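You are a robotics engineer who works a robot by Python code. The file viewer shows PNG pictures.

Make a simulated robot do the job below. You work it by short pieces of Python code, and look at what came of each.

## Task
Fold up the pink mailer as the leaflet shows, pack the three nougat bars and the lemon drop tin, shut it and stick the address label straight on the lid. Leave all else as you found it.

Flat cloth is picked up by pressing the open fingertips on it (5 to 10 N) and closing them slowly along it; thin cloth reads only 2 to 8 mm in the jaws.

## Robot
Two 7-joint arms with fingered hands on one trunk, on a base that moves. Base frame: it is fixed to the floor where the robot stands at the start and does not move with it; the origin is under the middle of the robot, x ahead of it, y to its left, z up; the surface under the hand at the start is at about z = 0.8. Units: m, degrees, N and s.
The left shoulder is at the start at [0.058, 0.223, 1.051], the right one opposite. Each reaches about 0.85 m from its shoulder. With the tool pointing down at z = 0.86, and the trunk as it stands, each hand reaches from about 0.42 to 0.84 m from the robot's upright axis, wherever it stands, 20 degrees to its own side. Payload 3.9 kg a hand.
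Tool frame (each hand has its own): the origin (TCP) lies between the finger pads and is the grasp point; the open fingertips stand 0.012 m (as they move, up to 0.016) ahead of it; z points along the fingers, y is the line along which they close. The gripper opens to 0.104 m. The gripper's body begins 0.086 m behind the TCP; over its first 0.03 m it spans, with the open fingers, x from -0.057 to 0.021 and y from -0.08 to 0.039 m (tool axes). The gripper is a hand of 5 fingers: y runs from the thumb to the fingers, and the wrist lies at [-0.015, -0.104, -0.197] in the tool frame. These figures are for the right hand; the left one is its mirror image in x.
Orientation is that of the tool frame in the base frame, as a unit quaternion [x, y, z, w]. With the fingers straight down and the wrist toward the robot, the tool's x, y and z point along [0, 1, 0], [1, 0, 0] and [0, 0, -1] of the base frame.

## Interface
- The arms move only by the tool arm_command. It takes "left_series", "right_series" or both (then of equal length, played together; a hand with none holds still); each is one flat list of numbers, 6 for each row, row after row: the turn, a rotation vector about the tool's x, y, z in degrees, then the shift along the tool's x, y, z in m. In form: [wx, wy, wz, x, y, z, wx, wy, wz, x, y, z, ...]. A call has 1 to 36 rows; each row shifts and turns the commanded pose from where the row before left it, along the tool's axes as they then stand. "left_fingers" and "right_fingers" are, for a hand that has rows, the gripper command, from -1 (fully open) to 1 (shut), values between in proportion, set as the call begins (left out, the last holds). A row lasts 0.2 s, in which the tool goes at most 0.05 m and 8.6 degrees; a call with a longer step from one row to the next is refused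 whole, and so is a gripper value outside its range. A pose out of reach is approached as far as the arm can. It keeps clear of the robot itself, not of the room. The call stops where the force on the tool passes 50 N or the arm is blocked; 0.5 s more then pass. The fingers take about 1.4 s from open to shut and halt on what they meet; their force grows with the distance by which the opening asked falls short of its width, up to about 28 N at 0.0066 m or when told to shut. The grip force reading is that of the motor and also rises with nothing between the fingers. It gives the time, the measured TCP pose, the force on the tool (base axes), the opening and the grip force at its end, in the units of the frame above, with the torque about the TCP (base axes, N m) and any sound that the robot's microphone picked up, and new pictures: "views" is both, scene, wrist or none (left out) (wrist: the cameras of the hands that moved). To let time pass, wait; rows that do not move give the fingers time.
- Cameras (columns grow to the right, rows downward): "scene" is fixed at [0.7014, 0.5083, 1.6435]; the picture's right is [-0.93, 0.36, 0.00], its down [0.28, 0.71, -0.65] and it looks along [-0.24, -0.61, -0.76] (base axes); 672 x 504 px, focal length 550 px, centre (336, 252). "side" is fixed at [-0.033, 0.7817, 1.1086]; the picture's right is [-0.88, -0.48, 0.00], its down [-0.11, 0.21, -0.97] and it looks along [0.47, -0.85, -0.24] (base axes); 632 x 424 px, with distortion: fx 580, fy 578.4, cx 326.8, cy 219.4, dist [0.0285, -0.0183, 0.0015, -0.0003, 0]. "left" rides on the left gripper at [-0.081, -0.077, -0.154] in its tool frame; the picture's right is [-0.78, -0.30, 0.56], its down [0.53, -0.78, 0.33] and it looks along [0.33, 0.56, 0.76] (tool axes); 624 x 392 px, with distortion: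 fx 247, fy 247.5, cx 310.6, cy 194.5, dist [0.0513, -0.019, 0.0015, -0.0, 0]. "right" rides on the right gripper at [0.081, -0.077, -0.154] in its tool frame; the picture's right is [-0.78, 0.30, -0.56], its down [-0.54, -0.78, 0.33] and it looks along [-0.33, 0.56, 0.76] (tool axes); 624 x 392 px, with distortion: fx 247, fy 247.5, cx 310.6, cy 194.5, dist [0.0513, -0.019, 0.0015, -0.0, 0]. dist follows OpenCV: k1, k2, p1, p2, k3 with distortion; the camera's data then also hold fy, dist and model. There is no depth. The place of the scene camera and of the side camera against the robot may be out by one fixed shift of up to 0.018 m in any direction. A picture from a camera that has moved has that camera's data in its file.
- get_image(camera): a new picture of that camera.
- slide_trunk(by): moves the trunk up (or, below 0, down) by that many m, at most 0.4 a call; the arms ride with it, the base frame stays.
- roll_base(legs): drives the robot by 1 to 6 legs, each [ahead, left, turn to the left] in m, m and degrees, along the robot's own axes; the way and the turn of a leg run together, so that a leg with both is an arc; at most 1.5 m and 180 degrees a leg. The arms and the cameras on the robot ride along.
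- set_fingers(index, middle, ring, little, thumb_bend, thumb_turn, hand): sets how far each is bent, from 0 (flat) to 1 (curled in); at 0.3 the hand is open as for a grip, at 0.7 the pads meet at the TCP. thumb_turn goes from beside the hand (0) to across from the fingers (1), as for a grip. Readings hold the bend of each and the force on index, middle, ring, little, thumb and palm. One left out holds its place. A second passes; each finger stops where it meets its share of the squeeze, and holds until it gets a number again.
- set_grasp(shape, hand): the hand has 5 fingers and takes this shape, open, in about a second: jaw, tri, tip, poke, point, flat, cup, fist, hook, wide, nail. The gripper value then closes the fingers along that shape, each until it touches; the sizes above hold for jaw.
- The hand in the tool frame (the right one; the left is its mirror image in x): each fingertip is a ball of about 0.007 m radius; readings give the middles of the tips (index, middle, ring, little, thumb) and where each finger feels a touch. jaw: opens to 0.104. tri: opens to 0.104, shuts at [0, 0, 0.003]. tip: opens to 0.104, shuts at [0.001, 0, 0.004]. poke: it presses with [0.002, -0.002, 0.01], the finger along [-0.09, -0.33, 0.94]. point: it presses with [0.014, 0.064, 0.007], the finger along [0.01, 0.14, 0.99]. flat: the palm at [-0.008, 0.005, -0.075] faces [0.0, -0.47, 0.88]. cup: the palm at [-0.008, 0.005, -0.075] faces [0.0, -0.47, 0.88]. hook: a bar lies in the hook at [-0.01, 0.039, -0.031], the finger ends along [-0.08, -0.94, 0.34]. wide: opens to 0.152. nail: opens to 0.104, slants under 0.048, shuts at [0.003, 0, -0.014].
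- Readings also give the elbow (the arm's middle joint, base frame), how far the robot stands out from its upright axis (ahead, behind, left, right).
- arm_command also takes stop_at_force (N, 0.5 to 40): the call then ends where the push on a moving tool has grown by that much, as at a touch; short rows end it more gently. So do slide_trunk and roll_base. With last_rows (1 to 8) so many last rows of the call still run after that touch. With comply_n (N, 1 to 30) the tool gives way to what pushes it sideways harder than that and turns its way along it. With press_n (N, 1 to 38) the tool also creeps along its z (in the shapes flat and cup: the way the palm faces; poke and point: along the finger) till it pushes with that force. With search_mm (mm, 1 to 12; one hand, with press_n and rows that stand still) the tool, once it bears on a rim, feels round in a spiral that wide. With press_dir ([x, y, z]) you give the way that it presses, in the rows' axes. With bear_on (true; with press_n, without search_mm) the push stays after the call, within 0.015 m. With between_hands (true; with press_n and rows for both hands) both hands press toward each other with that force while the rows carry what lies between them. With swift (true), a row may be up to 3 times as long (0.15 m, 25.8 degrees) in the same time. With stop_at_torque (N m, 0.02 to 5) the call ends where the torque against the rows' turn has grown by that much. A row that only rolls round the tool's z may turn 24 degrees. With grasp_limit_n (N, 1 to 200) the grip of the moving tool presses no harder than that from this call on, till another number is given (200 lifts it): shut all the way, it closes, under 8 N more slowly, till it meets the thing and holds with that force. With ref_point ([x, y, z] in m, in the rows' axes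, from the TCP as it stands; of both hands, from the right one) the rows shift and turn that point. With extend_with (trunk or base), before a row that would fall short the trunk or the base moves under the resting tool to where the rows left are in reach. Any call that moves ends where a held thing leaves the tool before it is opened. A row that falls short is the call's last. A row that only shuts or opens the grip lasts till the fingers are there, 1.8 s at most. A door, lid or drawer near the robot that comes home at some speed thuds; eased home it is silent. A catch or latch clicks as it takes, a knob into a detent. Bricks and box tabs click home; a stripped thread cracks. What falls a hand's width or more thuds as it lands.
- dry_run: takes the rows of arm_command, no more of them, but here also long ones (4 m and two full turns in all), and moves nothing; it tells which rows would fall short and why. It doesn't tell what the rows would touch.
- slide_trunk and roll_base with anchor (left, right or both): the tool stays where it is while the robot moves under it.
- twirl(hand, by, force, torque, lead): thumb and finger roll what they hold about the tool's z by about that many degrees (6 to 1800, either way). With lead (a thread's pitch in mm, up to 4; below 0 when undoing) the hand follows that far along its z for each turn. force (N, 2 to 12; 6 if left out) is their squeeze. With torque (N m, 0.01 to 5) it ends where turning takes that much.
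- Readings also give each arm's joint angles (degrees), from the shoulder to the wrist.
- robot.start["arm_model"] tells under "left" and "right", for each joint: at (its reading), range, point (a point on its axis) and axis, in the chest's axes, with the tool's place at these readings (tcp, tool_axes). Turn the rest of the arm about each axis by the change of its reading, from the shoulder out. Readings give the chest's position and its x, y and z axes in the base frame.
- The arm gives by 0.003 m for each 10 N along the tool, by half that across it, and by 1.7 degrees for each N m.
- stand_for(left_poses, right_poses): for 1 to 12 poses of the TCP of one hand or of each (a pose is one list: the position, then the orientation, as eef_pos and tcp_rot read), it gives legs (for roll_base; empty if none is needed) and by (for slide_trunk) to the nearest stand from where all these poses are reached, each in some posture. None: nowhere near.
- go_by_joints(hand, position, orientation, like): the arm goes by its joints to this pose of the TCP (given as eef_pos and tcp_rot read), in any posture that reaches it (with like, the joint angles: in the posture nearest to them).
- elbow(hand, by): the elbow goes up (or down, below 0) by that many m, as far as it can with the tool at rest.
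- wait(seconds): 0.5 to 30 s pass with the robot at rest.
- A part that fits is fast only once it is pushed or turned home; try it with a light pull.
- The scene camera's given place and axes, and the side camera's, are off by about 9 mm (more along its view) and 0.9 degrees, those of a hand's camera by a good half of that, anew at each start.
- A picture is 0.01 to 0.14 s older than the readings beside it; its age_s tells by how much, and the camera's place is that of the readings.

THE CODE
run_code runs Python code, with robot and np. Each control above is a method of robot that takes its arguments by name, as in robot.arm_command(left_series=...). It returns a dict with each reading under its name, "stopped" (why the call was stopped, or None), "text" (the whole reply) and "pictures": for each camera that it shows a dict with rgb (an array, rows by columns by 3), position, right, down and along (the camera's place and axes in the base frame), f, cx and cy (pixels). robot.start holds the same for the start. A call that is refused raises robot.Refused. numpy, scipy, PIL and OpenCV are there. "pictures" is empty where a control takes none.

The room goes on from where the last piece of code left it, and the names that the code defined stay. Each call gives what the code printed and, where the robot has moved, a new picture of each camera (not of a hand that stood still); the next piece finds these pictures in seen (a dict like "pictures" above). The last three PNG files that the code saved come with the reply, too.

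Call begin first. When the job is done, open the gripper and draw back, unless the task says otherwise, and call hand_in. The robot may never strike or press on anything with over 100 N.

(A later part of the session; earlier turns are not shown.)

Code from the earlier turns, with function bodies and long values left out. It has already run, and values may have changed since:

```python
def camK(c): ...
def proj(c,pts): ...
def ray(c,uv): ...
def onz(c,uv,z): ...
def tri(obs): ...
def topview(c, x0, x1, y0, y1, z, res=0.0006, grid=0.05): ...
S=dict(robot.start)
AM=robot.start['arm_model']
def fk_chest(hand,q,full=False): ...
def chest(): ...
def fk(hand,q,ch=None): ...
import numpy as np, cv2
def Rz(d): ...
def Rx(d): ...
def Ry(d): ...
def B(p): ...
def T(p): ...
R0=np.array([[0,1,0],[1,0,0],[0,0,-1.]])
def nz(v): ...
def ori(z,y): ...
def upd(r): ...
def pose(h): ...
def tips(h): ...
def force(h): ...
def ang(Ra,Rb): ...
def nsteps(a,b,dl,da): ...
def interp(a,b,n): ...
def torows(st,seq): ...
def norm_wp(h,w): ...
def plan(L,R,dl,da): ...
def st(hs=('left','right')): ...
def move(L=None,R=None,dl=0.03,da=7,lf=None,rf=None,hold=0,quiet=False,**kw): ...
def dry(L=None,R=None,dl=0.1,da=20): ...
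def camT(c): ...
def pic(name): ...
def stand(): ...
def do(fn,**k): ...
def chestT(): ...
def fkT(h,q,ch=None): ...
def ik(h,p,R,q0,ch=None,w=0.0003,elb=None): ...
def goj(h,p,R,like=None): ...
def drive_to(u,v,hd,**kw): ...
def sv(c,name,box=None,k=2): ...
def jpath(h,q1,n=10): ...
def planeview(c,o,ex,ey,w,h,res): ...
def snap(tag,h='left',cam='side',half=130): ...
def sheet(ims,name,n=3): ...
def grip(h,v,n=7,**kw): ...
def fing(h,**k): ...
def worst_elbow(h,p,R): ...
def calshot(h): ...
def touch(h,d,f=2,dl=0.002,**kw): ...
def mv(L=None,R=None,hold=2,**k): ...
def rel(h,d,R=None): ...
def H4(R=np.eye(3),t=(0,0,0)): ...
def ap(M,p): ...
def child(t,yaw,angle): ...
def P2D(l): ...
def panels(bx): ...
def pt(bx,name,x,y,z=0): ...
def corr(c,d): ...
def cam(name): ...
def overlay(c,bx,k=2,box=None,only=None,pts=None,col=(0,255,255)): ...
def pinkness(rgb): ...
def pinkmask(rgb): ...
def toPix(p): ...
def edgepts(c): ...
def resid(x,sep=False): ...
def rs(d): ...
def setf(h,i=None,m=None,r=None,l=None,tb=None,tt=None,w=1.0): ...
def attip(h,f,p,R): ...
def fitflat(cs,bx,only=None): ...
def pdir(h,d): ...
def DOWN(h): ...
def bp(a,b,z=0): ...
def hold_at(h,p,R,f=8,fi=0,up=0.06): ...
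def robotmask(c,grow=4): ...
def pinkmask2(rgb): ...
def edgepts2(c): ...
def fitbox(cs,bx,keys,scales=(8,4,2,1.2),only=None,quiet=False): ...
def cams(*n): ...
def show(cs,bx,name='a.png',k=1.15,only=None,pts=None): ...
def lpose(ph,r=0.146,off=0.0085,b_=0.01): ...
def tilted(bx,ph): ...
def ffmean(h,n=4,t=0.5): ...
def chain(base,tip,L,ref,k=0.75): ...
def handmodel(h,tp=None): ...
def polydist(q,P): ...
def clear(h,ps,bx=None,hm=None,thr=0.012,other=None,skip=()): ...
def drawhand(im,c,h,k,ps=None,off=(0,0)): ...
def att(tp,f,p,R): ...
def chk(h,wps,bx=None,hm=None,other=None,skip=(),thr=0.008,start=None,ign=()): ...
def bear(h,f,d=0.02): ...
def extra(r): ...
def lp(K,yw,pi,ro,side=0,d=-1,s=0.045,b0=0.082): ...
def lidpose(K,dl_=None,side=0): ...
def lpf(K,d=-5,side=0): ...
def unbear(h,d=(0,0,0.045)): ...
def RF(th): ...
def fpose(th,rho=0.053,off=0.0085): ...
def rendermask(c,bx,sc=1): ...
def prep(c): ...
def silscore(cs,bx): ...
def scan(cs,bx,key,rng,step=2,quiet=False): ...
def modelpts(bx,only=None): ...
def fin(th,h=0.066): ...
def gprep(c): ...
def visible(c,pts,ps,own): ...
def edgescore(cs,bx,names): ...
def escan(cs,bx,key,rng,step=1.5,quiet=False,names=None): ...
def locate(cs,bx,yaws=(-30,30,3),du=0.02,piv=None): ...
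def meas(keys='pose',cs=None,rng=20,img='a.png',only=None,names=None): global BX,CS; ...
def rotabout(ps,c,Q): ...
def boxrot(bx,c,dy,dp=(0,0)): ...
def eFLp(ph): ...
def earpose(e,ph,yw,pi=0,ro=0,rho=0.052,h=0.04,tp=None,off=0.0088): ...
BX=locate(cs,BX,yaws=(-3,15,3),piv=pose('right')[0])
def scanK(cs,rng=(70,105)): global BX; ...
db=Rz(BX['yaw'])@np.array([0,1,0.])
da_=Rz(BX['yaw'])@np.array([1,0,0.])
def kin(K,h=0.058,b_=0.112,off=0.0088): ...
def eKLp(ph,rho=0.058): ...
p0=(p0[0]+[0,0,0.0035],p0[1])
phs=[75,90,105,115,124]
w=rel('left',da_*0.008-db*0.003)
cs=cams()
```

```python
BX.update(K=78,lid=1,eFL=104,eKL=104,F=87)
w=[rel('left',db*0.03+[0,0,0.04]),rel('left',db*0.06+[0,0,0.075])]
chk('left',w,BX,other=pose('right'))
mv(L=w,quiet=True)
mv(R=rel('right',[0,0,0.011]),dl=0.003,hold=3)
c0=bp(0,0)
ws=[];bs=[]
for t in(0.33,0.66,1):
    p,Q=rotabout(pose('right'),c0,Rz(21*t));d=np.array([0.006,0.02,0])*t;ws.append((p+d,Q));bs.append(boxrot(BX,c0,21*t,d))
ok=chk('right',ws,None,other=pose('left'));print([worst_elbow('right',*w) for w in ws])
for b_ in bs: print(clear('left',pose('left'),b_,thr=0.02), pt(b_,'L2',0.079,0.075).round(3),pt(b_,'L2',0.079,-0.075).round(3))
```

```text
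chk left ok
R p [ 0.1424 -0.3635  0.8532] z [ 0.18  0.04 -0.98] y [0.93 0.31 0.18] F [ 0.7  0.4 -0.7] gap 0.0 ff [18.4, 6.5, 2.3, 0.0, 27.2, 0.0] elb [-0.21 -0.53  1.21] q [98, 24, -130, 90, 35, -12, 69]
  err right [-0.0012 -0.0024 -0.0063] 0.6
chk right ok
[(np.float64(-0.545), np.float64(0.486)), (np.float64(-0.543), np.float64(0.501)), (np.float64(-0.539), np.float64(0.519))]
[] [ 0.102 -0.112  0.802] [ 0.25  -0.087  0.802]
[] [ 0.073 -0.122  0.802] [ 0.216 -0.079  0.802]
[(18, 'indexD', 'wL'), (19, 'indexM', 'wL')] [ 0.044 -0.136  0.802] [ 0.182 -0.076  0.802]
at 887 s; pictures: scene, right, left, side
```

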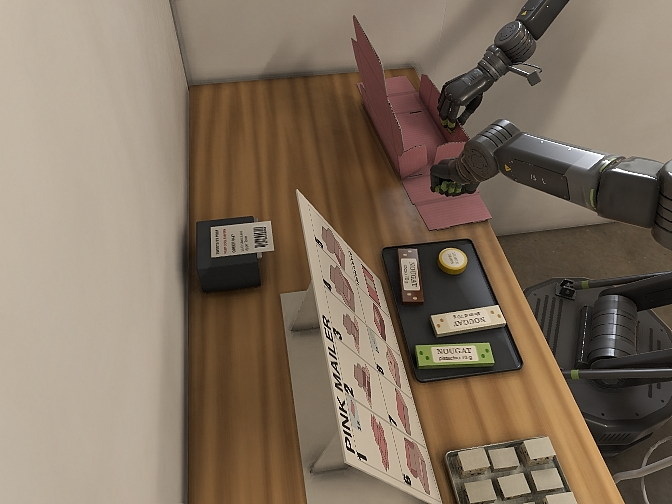

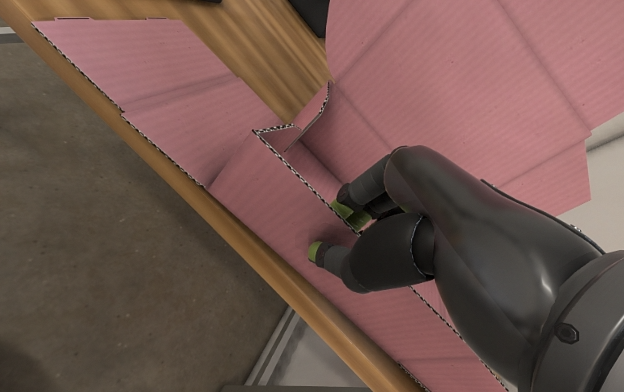

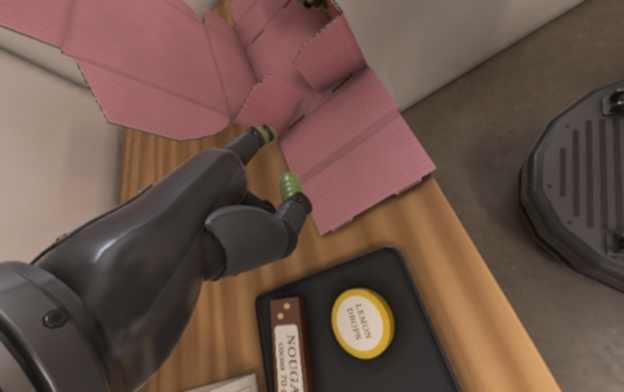

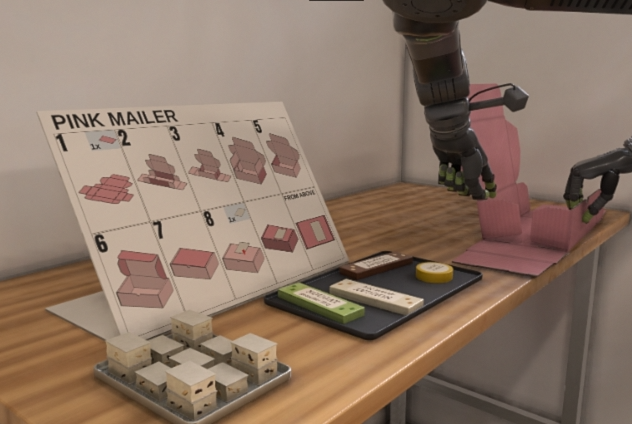

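```python
mv(L=rel('left',[-0.05,0.02,0.01]),quiet=True)
do('set_grasp',shape='jaw',hand='left');grip('left',-1,6)
ws=[];bs=[]
for t in(0.33,0.66,1):
    p,Q=rotabout(pose('right'),c0,Rz(21*t));d=np.array([0.006,0.006,0])*t;ws.append((p+d,Q));bs.append(boxrot(BX,c0,21*t,d))
mv(R=ws,da=2.5,dl=0.008,hold=4)
BX=bs[-1]
cs=cams();BX=locate(cs,BX,yaws=(-9,9,3),piv=pose('right')[0]);meas('pose',cs=cs,img=None);scanK(cs,(70,96))
meas('F eFL eKL',cs=cs)
TJ=np.array(S['left_fingertips']);print(TJ.round(4))
```

```text
R p [ 0.1443 -0.3865  0.8532] z [ 0.16  0.1  -0.98] y [0.76 0.63 0.19] F [ 0.5 -0.9  0. ] gap 0.0 ff [17.3, 5.5, 3.2, 0.0, 26.0, 0.0] elb [-0.18 -0.5   1.24] q [106, 16, -147, 77, 32, 22, 69]
fit {'u': 0.2265, 'v': -0.3781, 'yaw': 26.7} inl [389, 1068, 618, 153] / [574, 1170, 643, 1041] med 0.67
fit {'u': 0.225, 'v': -0.3739, 'yaw': 26.8} inl [218, 550, 270, 111] / [574, 1170, 643, 1041] med 0.89
K,lid (np.float64(54.64503957144767), np.float64(80.0), np.float64(-1.0))
escan F 89.9 peak 37.8 next 27.2 med 25.1
escan eFL 108.7 peak 11.2 next 11.1 med 10.3
escan eKL 109.6 peak 8.4 next 8.1 med 7.2
[[-0.0056  0.0591  0.0032]
 [ 0.0113  0.0589  0.0041]
 [ 0.0272  0.0592  0.    ]
 [ 0.0422  0.0539 -0.0177]
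 [-0.0005 -0.0603  0.0017]]
at 893 s; pictures: scene, right, left, side, a.png
```

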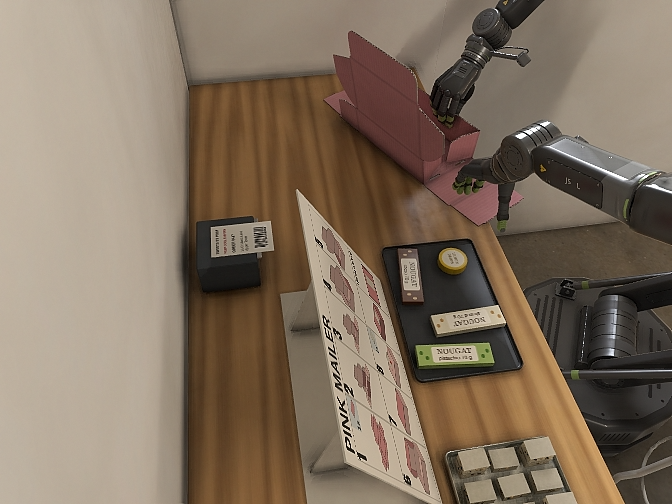

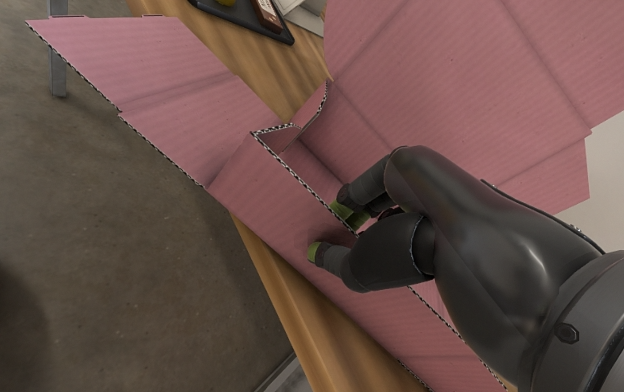

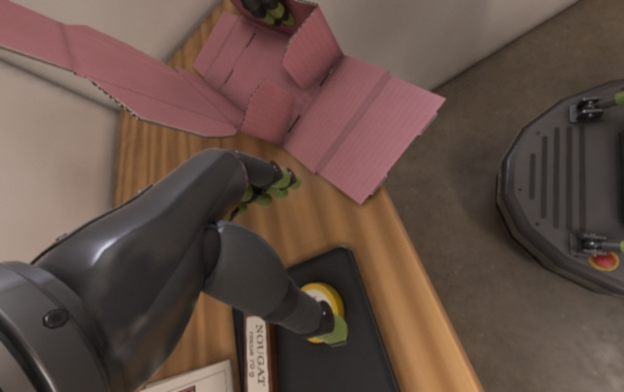

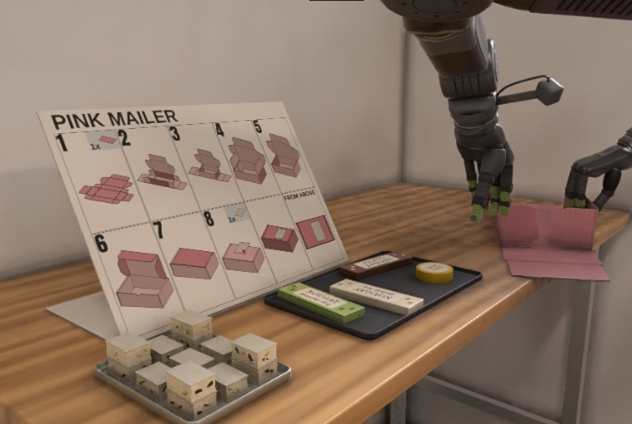

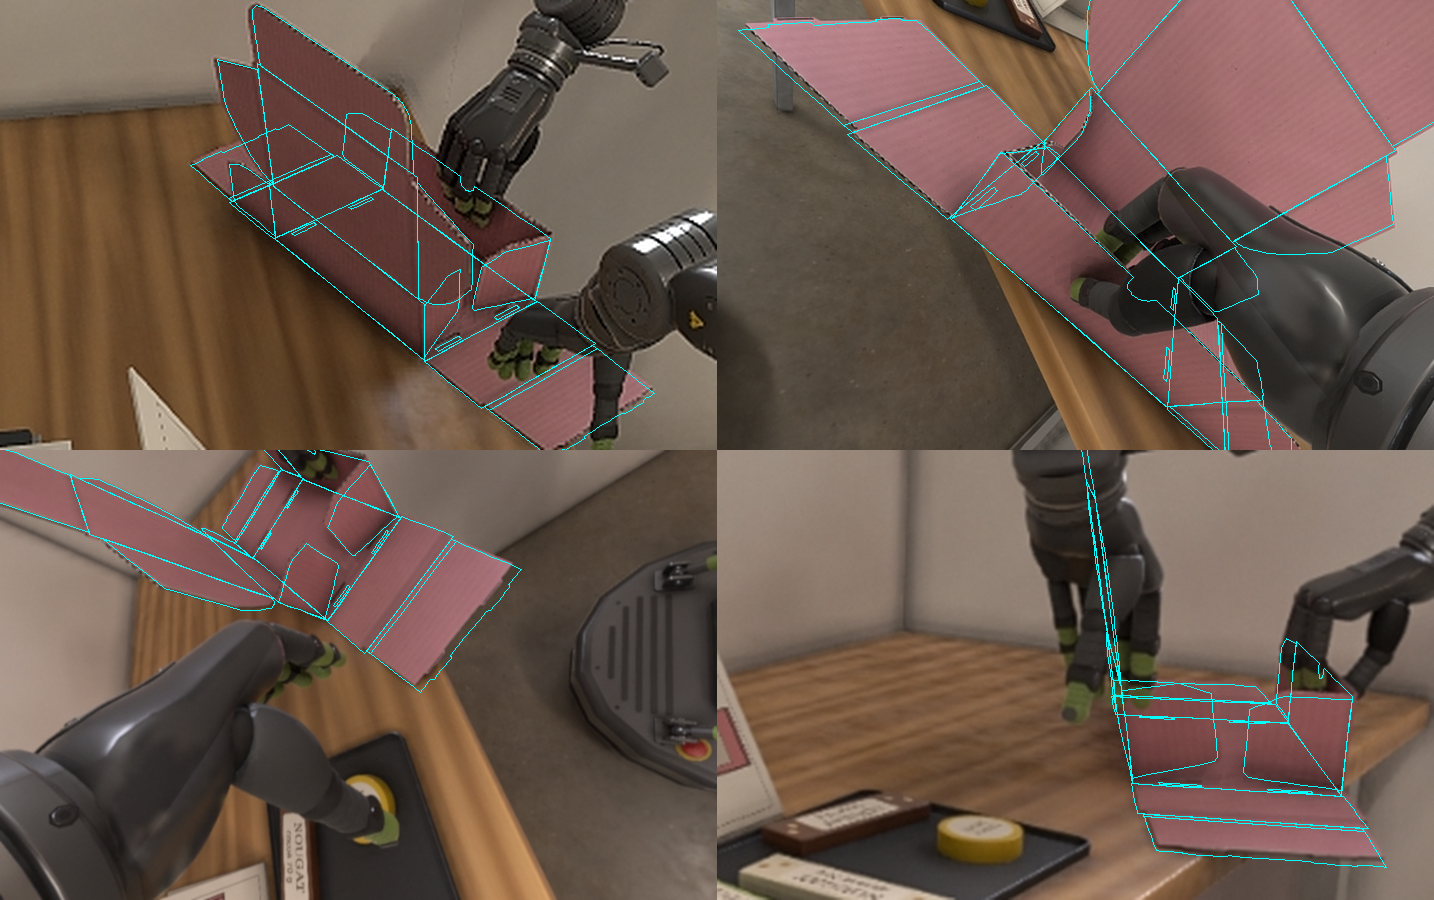

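```python
BX.update(u=0.226,v=-0.377)
grip('right',0.2,7)
mv(R=rel('right',[0,0,0.075]),dl=0.015,quiet=True)
do('set_grasp',shape='poke',hand='right');do('wait',seconds=1)
cs=cams();meas('pose',cs=cs,img=None)
RH=Rz(BX['yaw']-5)@R0
P=bp(-0.012,-0.028)
w=[attip('right',0,P+[0,0,0.11],RH),attip('right',0,P+[0,0,0.02],RH)]
if chk('right',w,BX,other=pose('left')):
    mv(R=w,quiet=True);bear('right',20)
cs=cams();meas('pose',cs=cs,img=None);scanK(cs,(70,96));meas('F eFL eKL L L2',cs=cs)
```

```text
fit {'u': 0.2246, 'v': -0.3782, 'yaw': 27.9} inl [250, 468, 207, 123] / [571, 1226, 577, 1010] med 0.4
 wp 1 ik 0.0 elb -0.466 [(6, 'thumbB', 'F')]
chk right see above
fit {'u': 0.2235, 'v': -0.3767, 'yaw': 27.9} inl [179, 499, 253, 125] / [568, 1259, 621, 999] med 0.38
K,lid (np.float64(66.8621774803094), np.float64(82.0), np.float64(-1.0))
escan F 93.0 peak 41.5 next 26.0 med 21.5
escan eFL 106.3 peak 13.3 next 11.8 med 11.4
escan eKL 92.8 peak 10.3 next 10.3 med 8.6
escan L 1.3 peak 44.8 next 29.5 med 27.6
escan L2 -0.5 peak 21.6 next 15.6 med 10.0
at 900 s; pictures: scene, right, side, a.png
```

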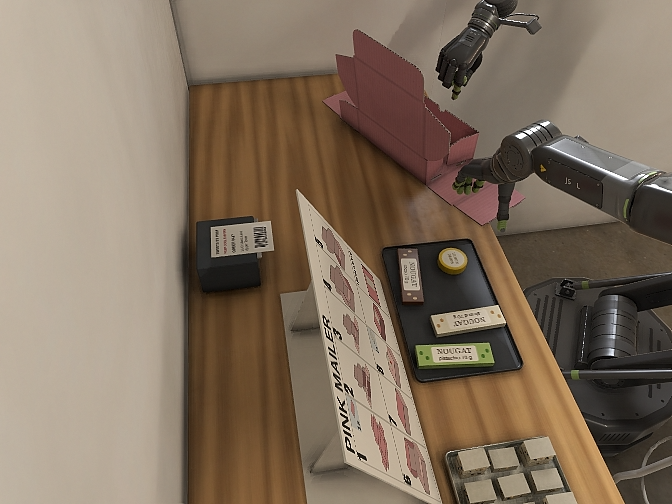

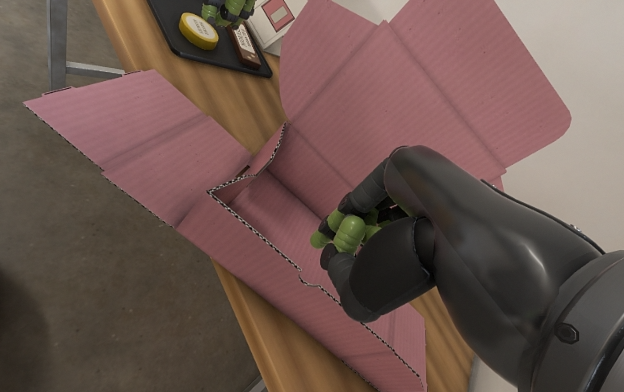

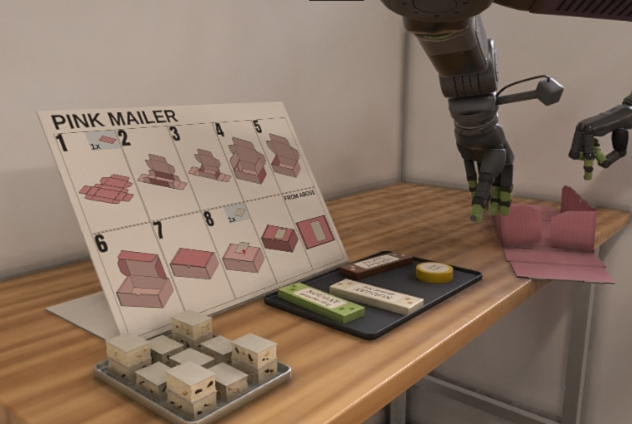

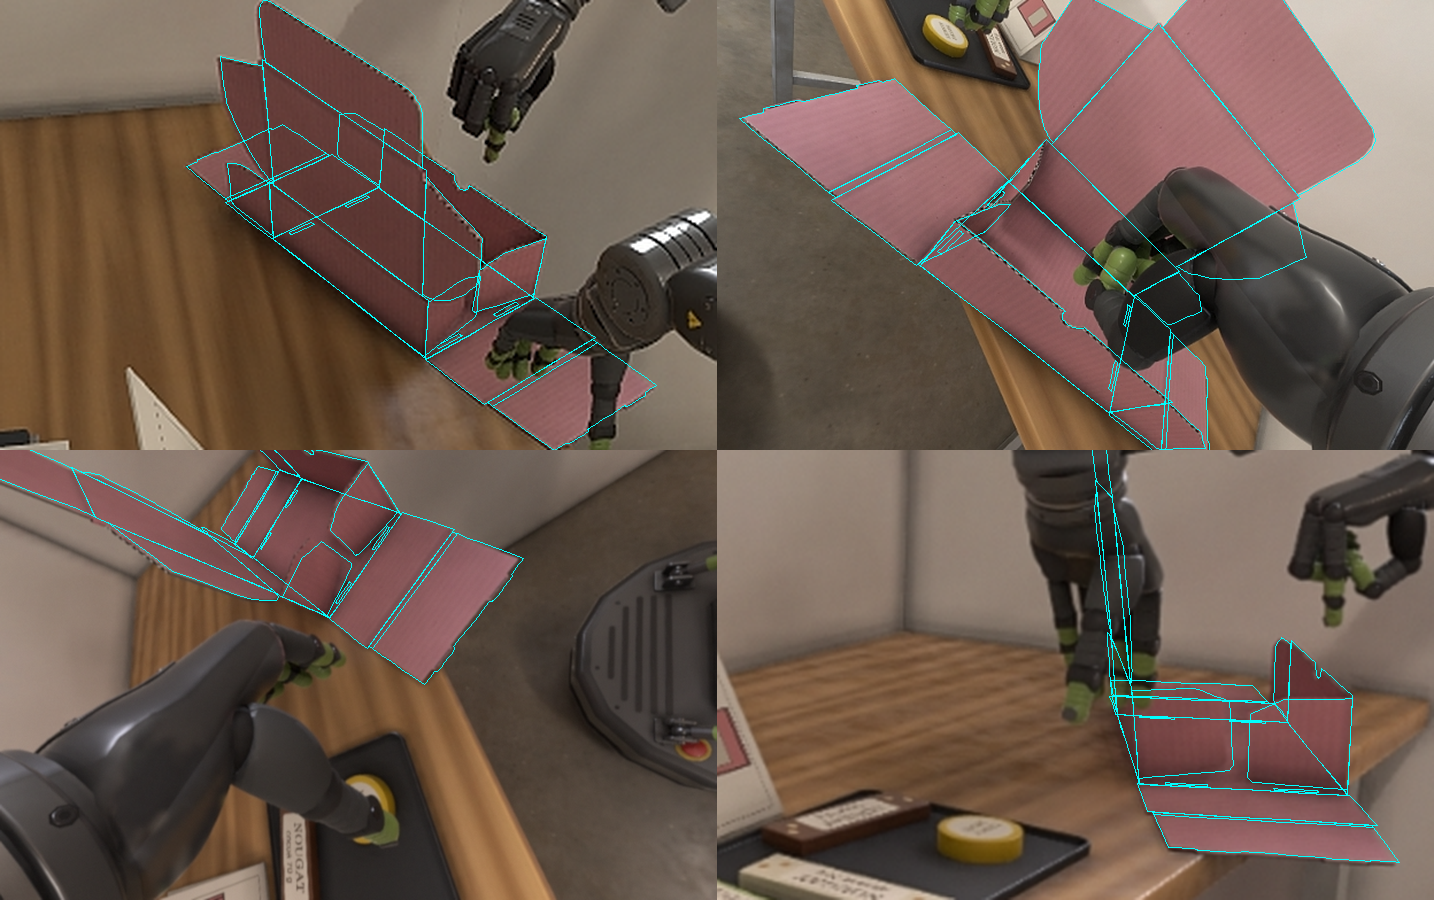

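```python
BX.update(eKL=106,L=0,L2=0,L1=0)
RH=Rz(BX['yaw'])@R0
P=bp(-0.012,-0.03)
w=[attip('right',0,P+[0,0,0.11],RH),attip('right',0,P+[0,0,0.02],RH)]
chk('right',w,BX,other=pose('left'))
mv(R=w,quiet=True);bear('right',20)
print(clear('right',pose('right'),BX,thr=0.015))
tp=tips('right')[0]
Qy=Rz(BX['yaw'])@Ry(-8)@Rz(-BX['yaw'])
w=rotabout(pose('right'),tp,Qy);print(clear('right',w,BX,thr=0.015))
mv(R=w,da=2,hold=4,press_n=20,press_dir=DOWN('right'),bear_on=True)
cs=cams();meas('pose',cs=cs,img=None);scanK(cs,(70,96));meas('F eFL:10 eKL:8',cs=cs)
```

```text
wp 1 ik 0.0 elb -0.459 [(1, 'thumbB', 'F'), (4, 'thumbP', 'F')]
chk right see above
STOPPED stopped in row 10 (right hand): the force on the tool changed by as much as was asked; the commanded pose now lies on the row's line, as far along as the tool got
R p [ 0.2329 -0.4107  0.8136] z [ 0.01  0.   -1.  ] y [0.88 0.47 0.01] F [-0.4 -0.7 20. ] gap 0.0 ff [19.7, 0.2, 0.0, 0.0, 0.0, 0.0] elb [-0.13 -0.44  1.13] q [85, 4, -124, 35, -32, 36, 127]
  err right [0.0035 0.0002 0.0008] 0.8
[(2, 'indexD', 'base'), (3, 'indexD', 'table'), (5, 'thumbB', 'F'), (8, 'thumbP', 'F'), (10, 'indexM', 'base'), (12, 'indexM', 'table')]
[(-1, 'thumbB', 'F'), (1, 'thumbP', 'F'), (2, 'indexD', 'base'), (3, 'indexD', 'table'), (13, 'indexM', 'base'), (14, 'indexM', 'table')]
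R p [ 0.2286 -0.4118  0.8124] z [ 0.13  0.07 -0.99] y [0.87 0.46 0.15] F [-5.6 -1.1 19.1] gap 0.0 ff [19.6, 0.0, 0.1, 0.0, 0.0, 0.1] elb [-0.15 -0.47  1.13] q [83, 11, -118, 43, -30, 29, 120]
  err right [-0.004  -0.0009 -0.0016] 0.3
fit {'u': 0.2253, 'v': -0.3794, 'yaw': 27.9} inl [194, 418, 267, 140] / [576, 1131, 664, 991] med 0.53
K,lid (np.float64(60.651961404406784), np.float64(82.0), np.float64(-1.0))
escan F 91.3 peak 42.2 next 26.2 med 23.1
escan eFL 102.4 peak 15.5 next 13.0 med 13.9
escan eKL 102.8 peak 12.5 next 8.6 med 9.7
at 908 s; pictures: scene, right, side, a.png
```

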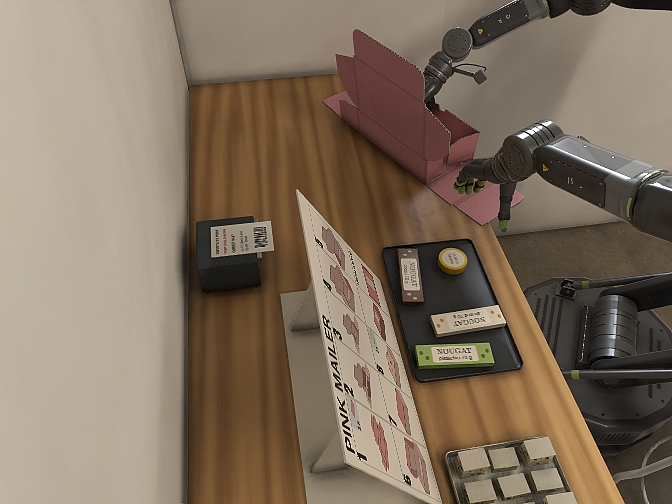

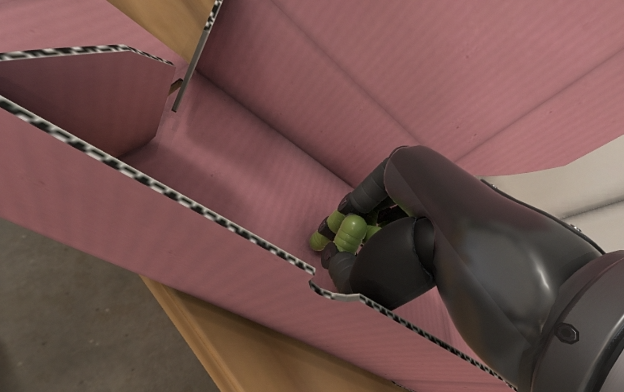

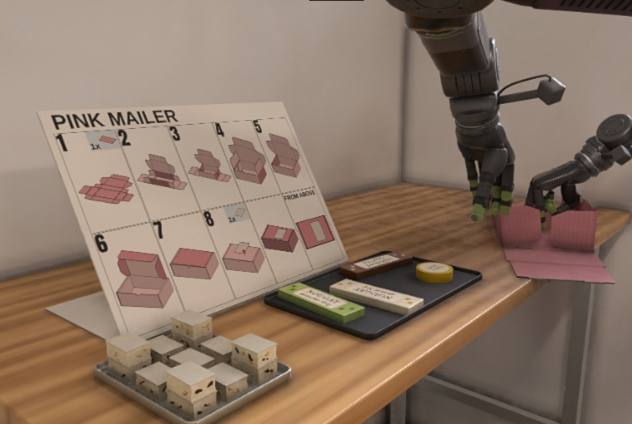

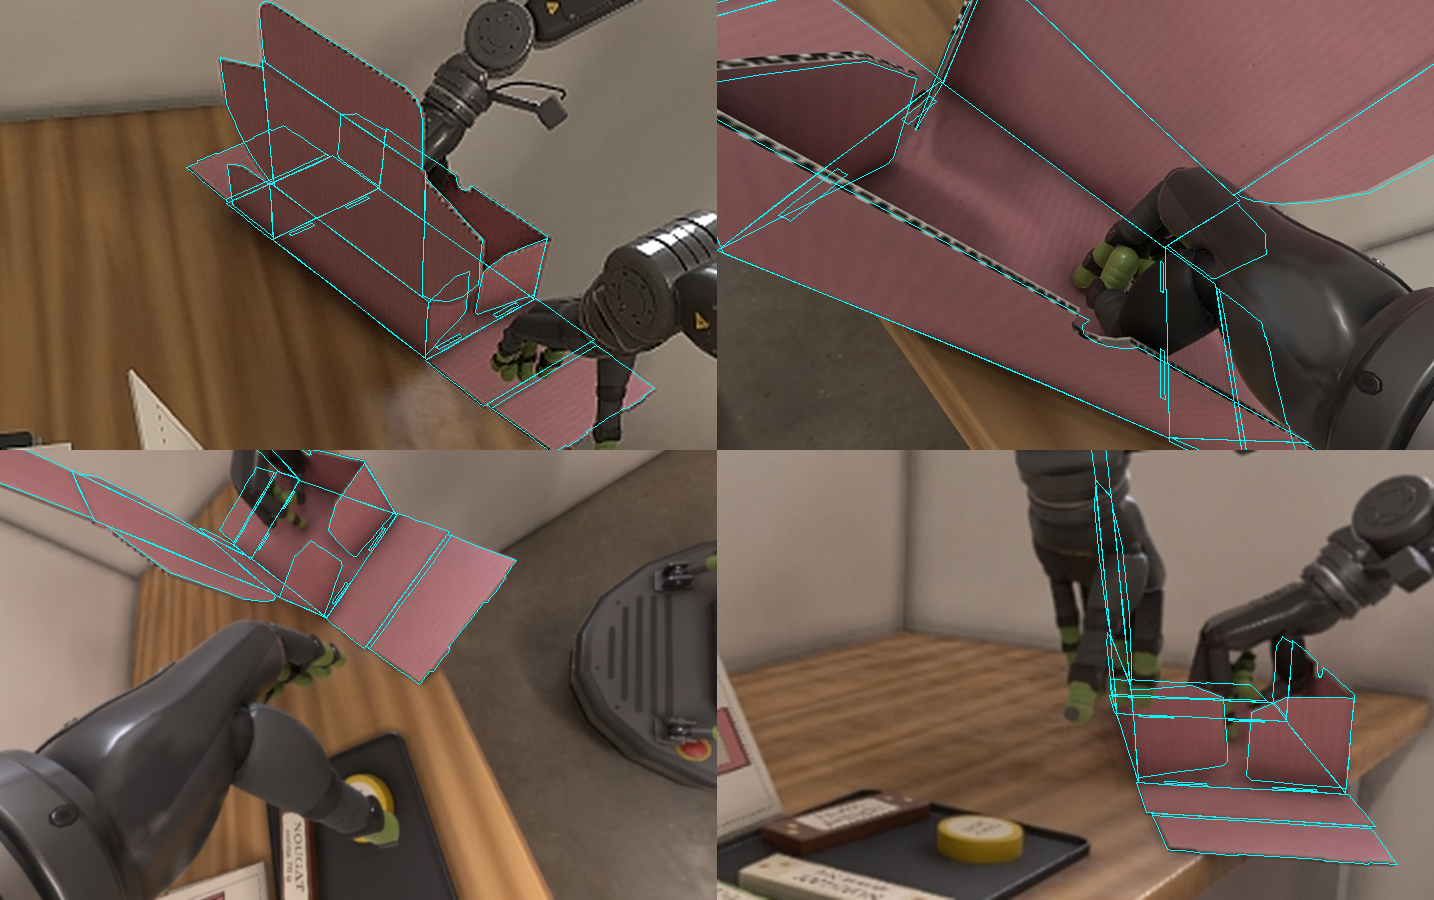

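```python
print(AM['right']['range'])
db=Rz(BX['yaw'])@np.array([0,1,0.]);da_=Rz(BX['yaw'])@np.array([1,0,0.])
tp=tips('right')[0]
Qy=Rz(BX['yaw'])@Ry(-2)@Rz(-BX['yaw'])
w=rotabout(pose('right'),tp,Qy);w=(w[0]+[-0.0035,-0.0007,0],w[1])
mv(R=w,da=1,dl=0.002,hold=4,press_n=20,press_dir=DOWN('right'),bear_on=True)
meas('pose F',img=None)
RJ=Rz(BX['yaw']-90)@R0
def inear(e,ph,fi,rho=0.055,h=0.056,off=0.0085,R=None):
    s=1 if e in('eFL','eKR') else -1
    return att(TJ,fi,pt(dict(BX,**{e:ph}),e,rho,s*h,off),RJ if R is None else R)
for e,fi,rho in(('eFL',1,0.05),('eKL',0,0.06),('eKL',1,0.05)):
  for ph in(115,100,80):
    w=inear(e,ph,fi,rho);print(e,fi,ph,w[0].round(3),clear('left',w,dict(BX,**{e:min(ph,103)}),other=pose('right')))
```

```text
[[-66.0, 170.0], [-23.0, 147.0], [-147.0, 147.0], [2.0, 144.0], [-164.0, 164.0], [-115.0, 115.0], [-172.0, 172.0]]
R p [ 0.2254 -0.4121  0.8133] z [ 0.16  0.08 -0.98] y [0.87 0.46 0.18] F [-5.  -1.1 21.5] gap 0.0 ff [20.4, 0.1, 0.0, 0.0, 0.6, 0.0] elb [-0.16 -0.48  1.12] q [83, 13, -116, 46, -30, 26, 119]
fit {'u': 0.2264, 'v': -0.3802, 'yaw': 28.1} inl [246, 469, 280, 137] / [573, 1082, 671, 1006] med 0.6
escan F 85.9 peak 43.0 next 28.3 med 26.1
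eFL 1 115 [ 0.111 -0.273  0.864] [(8, 'ringD', 'eFL'), (10, 'littleD', 'eFL'), (11, 'middleD', 'eFL')]
eFL 1 100 [ 0.111 -0.26   0.865] [(-2, 'ringD', 'eFL'), (1, 'middleD', 'eFL'), (3, 'indexD', 'eFL'), (3, 'indexM', 'eFL'), (7, 'middleM', 'eFL'), (8, 'ringM', 'eFL'), (10, 'littleD', 'eFL')]
eFL 1 80 [ 0.105 -0.243  0.865] [(-2, 'indexD', 'eFL'), (-2, 'indexM', 'eFL'), (1, 'middleD', 'eFL'), (4, 'ringD', 'eFL'), (7, 'middleM', 'eFL'), (11, 'ringM', 'eFL')]
eKL 0 115 [ 0.194 -0.234  0.867] [(-1, 'littleD', 'lid'), (0, 'littleD', 'K'), (0, 'littleM', 'lid'), (2, 'littleP', 'lid'), (3, 'littleP', 'wL'), (3, 'palm', 'wL'), (5, 'littleM', 'wL')]
eKL 0 100 [ 0.181 -0.224  0.868] [(0, 'indexD', 'eKL'), (3, 'indexM', 'eKL'), (3, 'middleD', 'eKL'), (5, 'littleD', 'lid'), (6, 'littleD', 'K'), (6, 'littleD', 'eKL'), (6, 'ringD', 'eKL')]
eKL 0 80 [ 0.169 -0.207  0.869] [(-5, 'ringD', 'eKL'), (-2, 'middleD', 'eKL'), (1, 'indexD', 'eKL'), (1, 'littleD', 'eKL'), (2, 'ringM', 'eKL'), (4, 'indexM', 'eKL'), (4, 'middleM', 'eKL')]
eKL 1 115 [ 0.185 -0.234  0.867] [(6, 'littleD', 'lid'), (7, 'indexD', 'eKL'), (7, 'littleD', 'K'), (8, 'indexM', 'eKL'), (8, 'littleM', 'lid'), (10, 'littleP', 'lid'), (10, 'littleP', 'wL')]
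eKL 1 100 [ 0.174 -0.226  0.868] [(-2, 'indexD', 'eKL'), (1, 'middleD', 'eKL'), (3, 'indexM', 'eKL'), (3, 'littleD', 'eKL'), (4, 'ringD', 'eKL'), (7, 'middleM', 'eKL'), (7, 'ringM', 'eKL')]
eKL 1 80 [ 0.164 -0.212  0.868] [(-2, 'ringD', 'eKL'), (-1, 'littleD', 'eKL'), (1, 'middleD', 'eKL'), (3, 'ringM', 'eKL'), (4, 'indexD', 'eKL'), (7, 'indexM', 'eKL'), (7, 'middleM', 'eKL')]
at 909 s; pictures: scene, right, side
```

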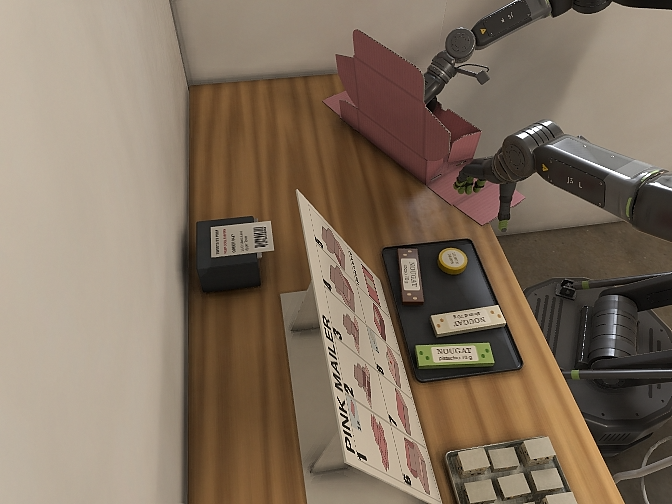

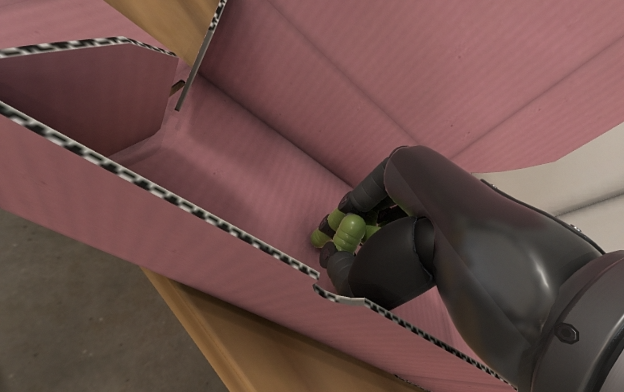

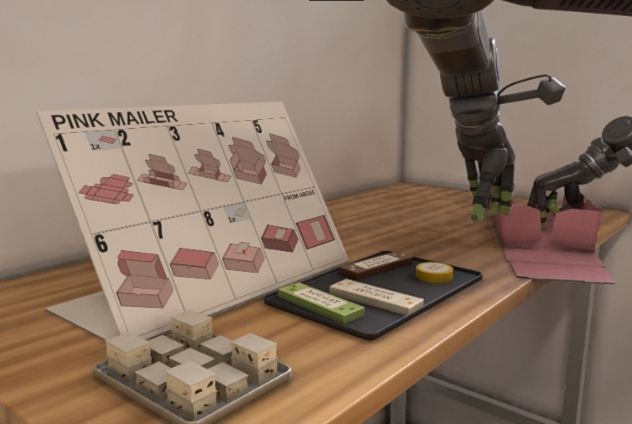

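```python
def inear2(e,ph,rho=0.05,h=0.056,up=0):
    R=Rz(BX['yaw']-90+(90-ph)*(0.8 if e=='eFL' else -0.8))@R0
    p,R=inear(e,ph,1,rho,h,R=R);return (p+[0,0,up],R)
BX.update(u=0.2255,v=-0.3795)
w=[inear2('eFL',118,up=0.045),inear2('eFL',118)]
w=[(np.r_[pose('left')[0][:2],w[0][0][2]],w[0][1])]+w
ok=chk('left',w,BX,other=pose('right'),thr=0.005)
w2=[inear2('eKL',116,rho=0.056,up=0.045),inear2('eKL',116,rho=0.056)]
ok2=chk('left',w2,dict(BX,eFL=90),other=pose('right'),thr=0.005,start=w[1])
if ok and ok2:
    mv(L=w,dl=0.02,quiet=True)
    mv(L=[inear2('eFL',p) for p in(100,88,79)],dl=0.004,hold=5)
    BX['eFL']=80;meas('eFL:12',img=None)
    mv(L=[inear2('eFL',100),inear2('eFL',105,up=0.045)]+w2,dl=0.012,quiet=True)
    mv(L=[inear2('eKL',p,rho=0.056) for p in(100,88,79)],dl=0.004,hold=5)
    BX['eKL']=80;meas('eKL:12',img=None)
    mv(L=[inear2('eKL',102,rho=0.056),inear2('eKL',102,rho=0.056,up=0.05)],dl=0.012,quiet=True)
    BX.update(eFL=90,eKL=90)
    cs=cams();meas('pose',cs=cs,img=None);scanK(cs,(70,96));meas('F eFL:14 eKL:14',cs=cs)
```

```text
chk left ok
chk left ok
L p [ 0.0979 -0.2484  0.8648] z [ 0.   -0.01 -1.  ] y [ 0.6  -0.8   0.01] F [0.5 0.2 0.2] gap 0.1005 ff [0.3, 0.0, 0.0, 0.0, 0.1, 0.0] elb [0.15 0.12 1.15] q [89, 34, -109, 116, 40, -59, 78]
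escan eFL 68.0 peak 8.7 next 6.0 med 5.5
L p [ 0.1654 -0.2091  0.8704] z [ 0.  0. -1.] y [ 0.33 -0.94  0.  ] F [-0.6 -0.6  0.7] gap 0.102 ff [0.1, 0.1, 0.1, 0.1, 0.0, 0.0] elb [0.15 0.16 1.2 ] q [100, 42, -121, 108, 60, -32, 44]
  err left [ 0.0011 -0.0018  0.0015] 0.4
escan eKL 78.6 peak 13.5 next 9.2 med 9.1
fit {'u': 0.2251, 'v': -0.3809, 'yaw': 27.7} inl [256, 378, 362, 170] / [593, 1205, 988, 1055] med 0.59
K,lid (np.float64(73.01188944475024), np.float64(80.0), np.float64(1.0))
escan F 92.7 peak 39.5 next 26.0 med 24.1
escan eFL 76.0 peak 12.2 next 6.9 med 6.5
escan eKL 88.5 peak 13.0 next 8.7 med 8.7
at 929 s; pictures: scene, right, left, side, a.png
```

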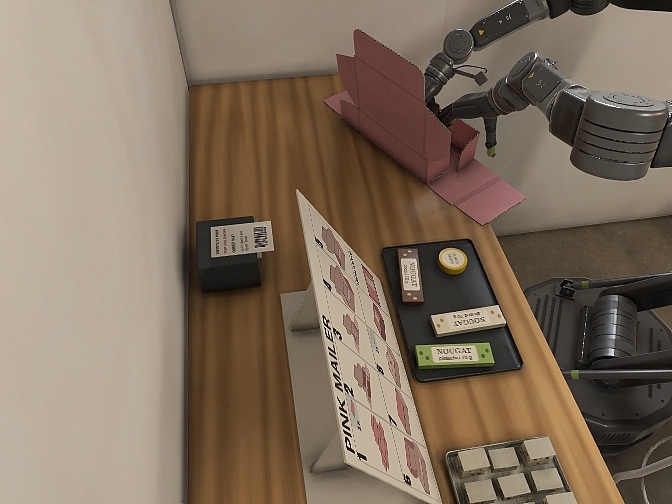

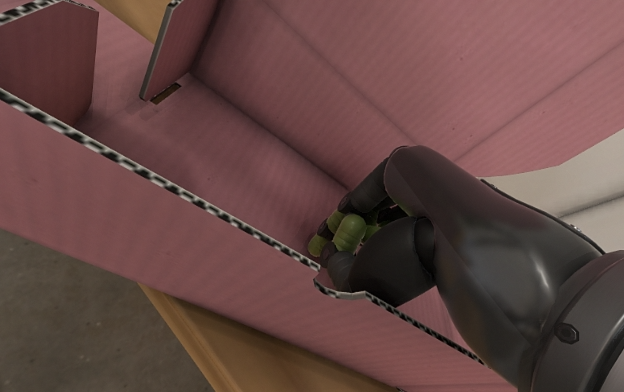

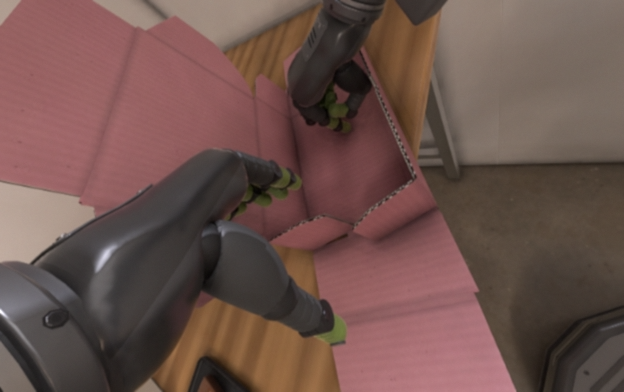

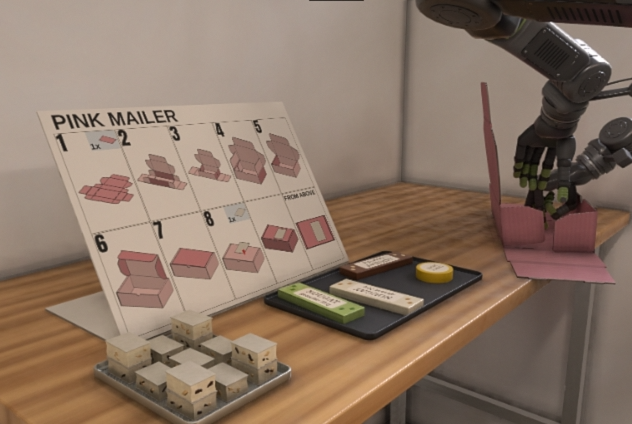

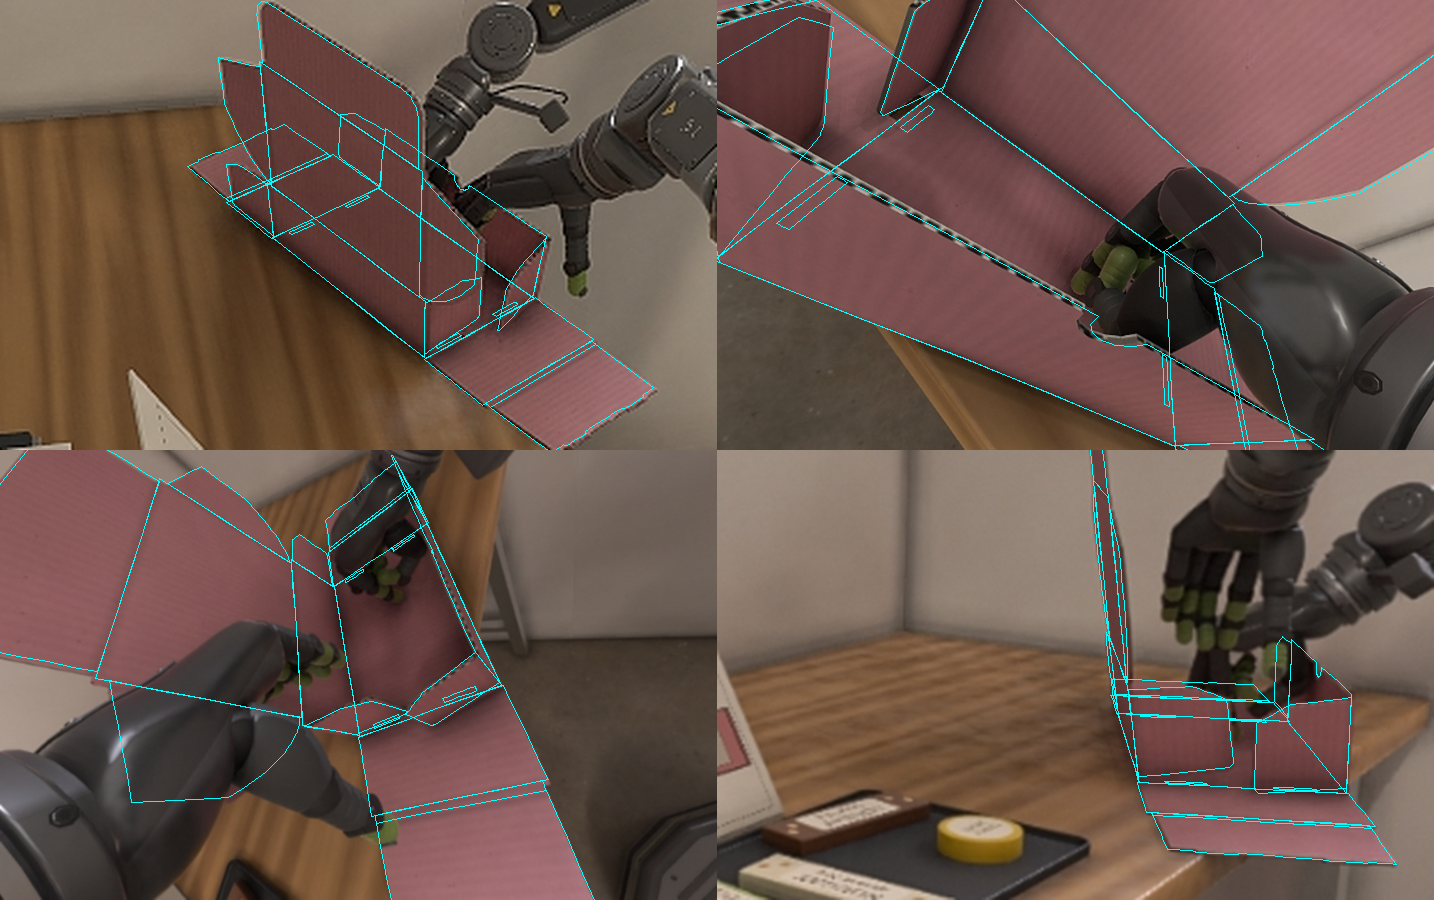

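```python
st()
BX=escan(CS,BX,'eFL',(60,90))
ims=[]
for c in CS:
    P=np.array([pt(dict(BX,F=F),'F',0.079,y) for F in(86,89,92,95) for y in(-0.1185,-0.06,0.011,0.1185)])
    q=proj(c,[pt(BX,'F',0.06,-0.08)])[0];k=6 if c['name'] in('scene','side') else (3 if c['name']=='left' else 1.6);hw,hh=360/k,250/k
    if c['name']=='right': q=np.array([225,190])
    ims.append(overlay(c,BX,k=k,box=(int(q[0]-hw),int(q[1]-hh),int(q[0]+hw),int(q[1]+hh)),pts=P,only=['base','eFL']))
sheet(ims,'a.png',2)
for c in CS: escan([c],BX,'F',(80,100),step=1)
```

```text
L p [ 0.1624 -0.2371  0.9173] z [ 0.  0. -1.] y [ 0.61 -0.79  0.  ] F [0.4 0.2 0. ] gap 0.102 ff [0.1, 0.0, 0.1, 0.1, 0.0, 0.0] elb [0.15 0.14 1.22] q [102, 38, -114, 111, 55, -51, 68]
R p [ 0.2302 -0.4107  0.812 ] z [ 0.16  0.09 -0.98] y [0.87 0.45 0.19] F [ 6.4  2.8 18.9] gap 0.0 ff [19.8, 0.0, 0.0, 0.0, 0.0, 0.0] elb [-0.16 -0.48  1.12] q [83, 13, -116, 47, -30, 26, 119]
escan eFL 75.1 peak 12.6 next 8.3 med 7.8
escan F 89.0 peak 4.4 next 4.3 med 4.2
escan F 92.7 peak 20.8 next 10.6 med 10.6
escan F 88.5 peak 15.5 next 13.4 med 12.2
escan F 91.4 peak 6.0 next 4.6 med 5.1
at 929 s; pictures: a.png
```

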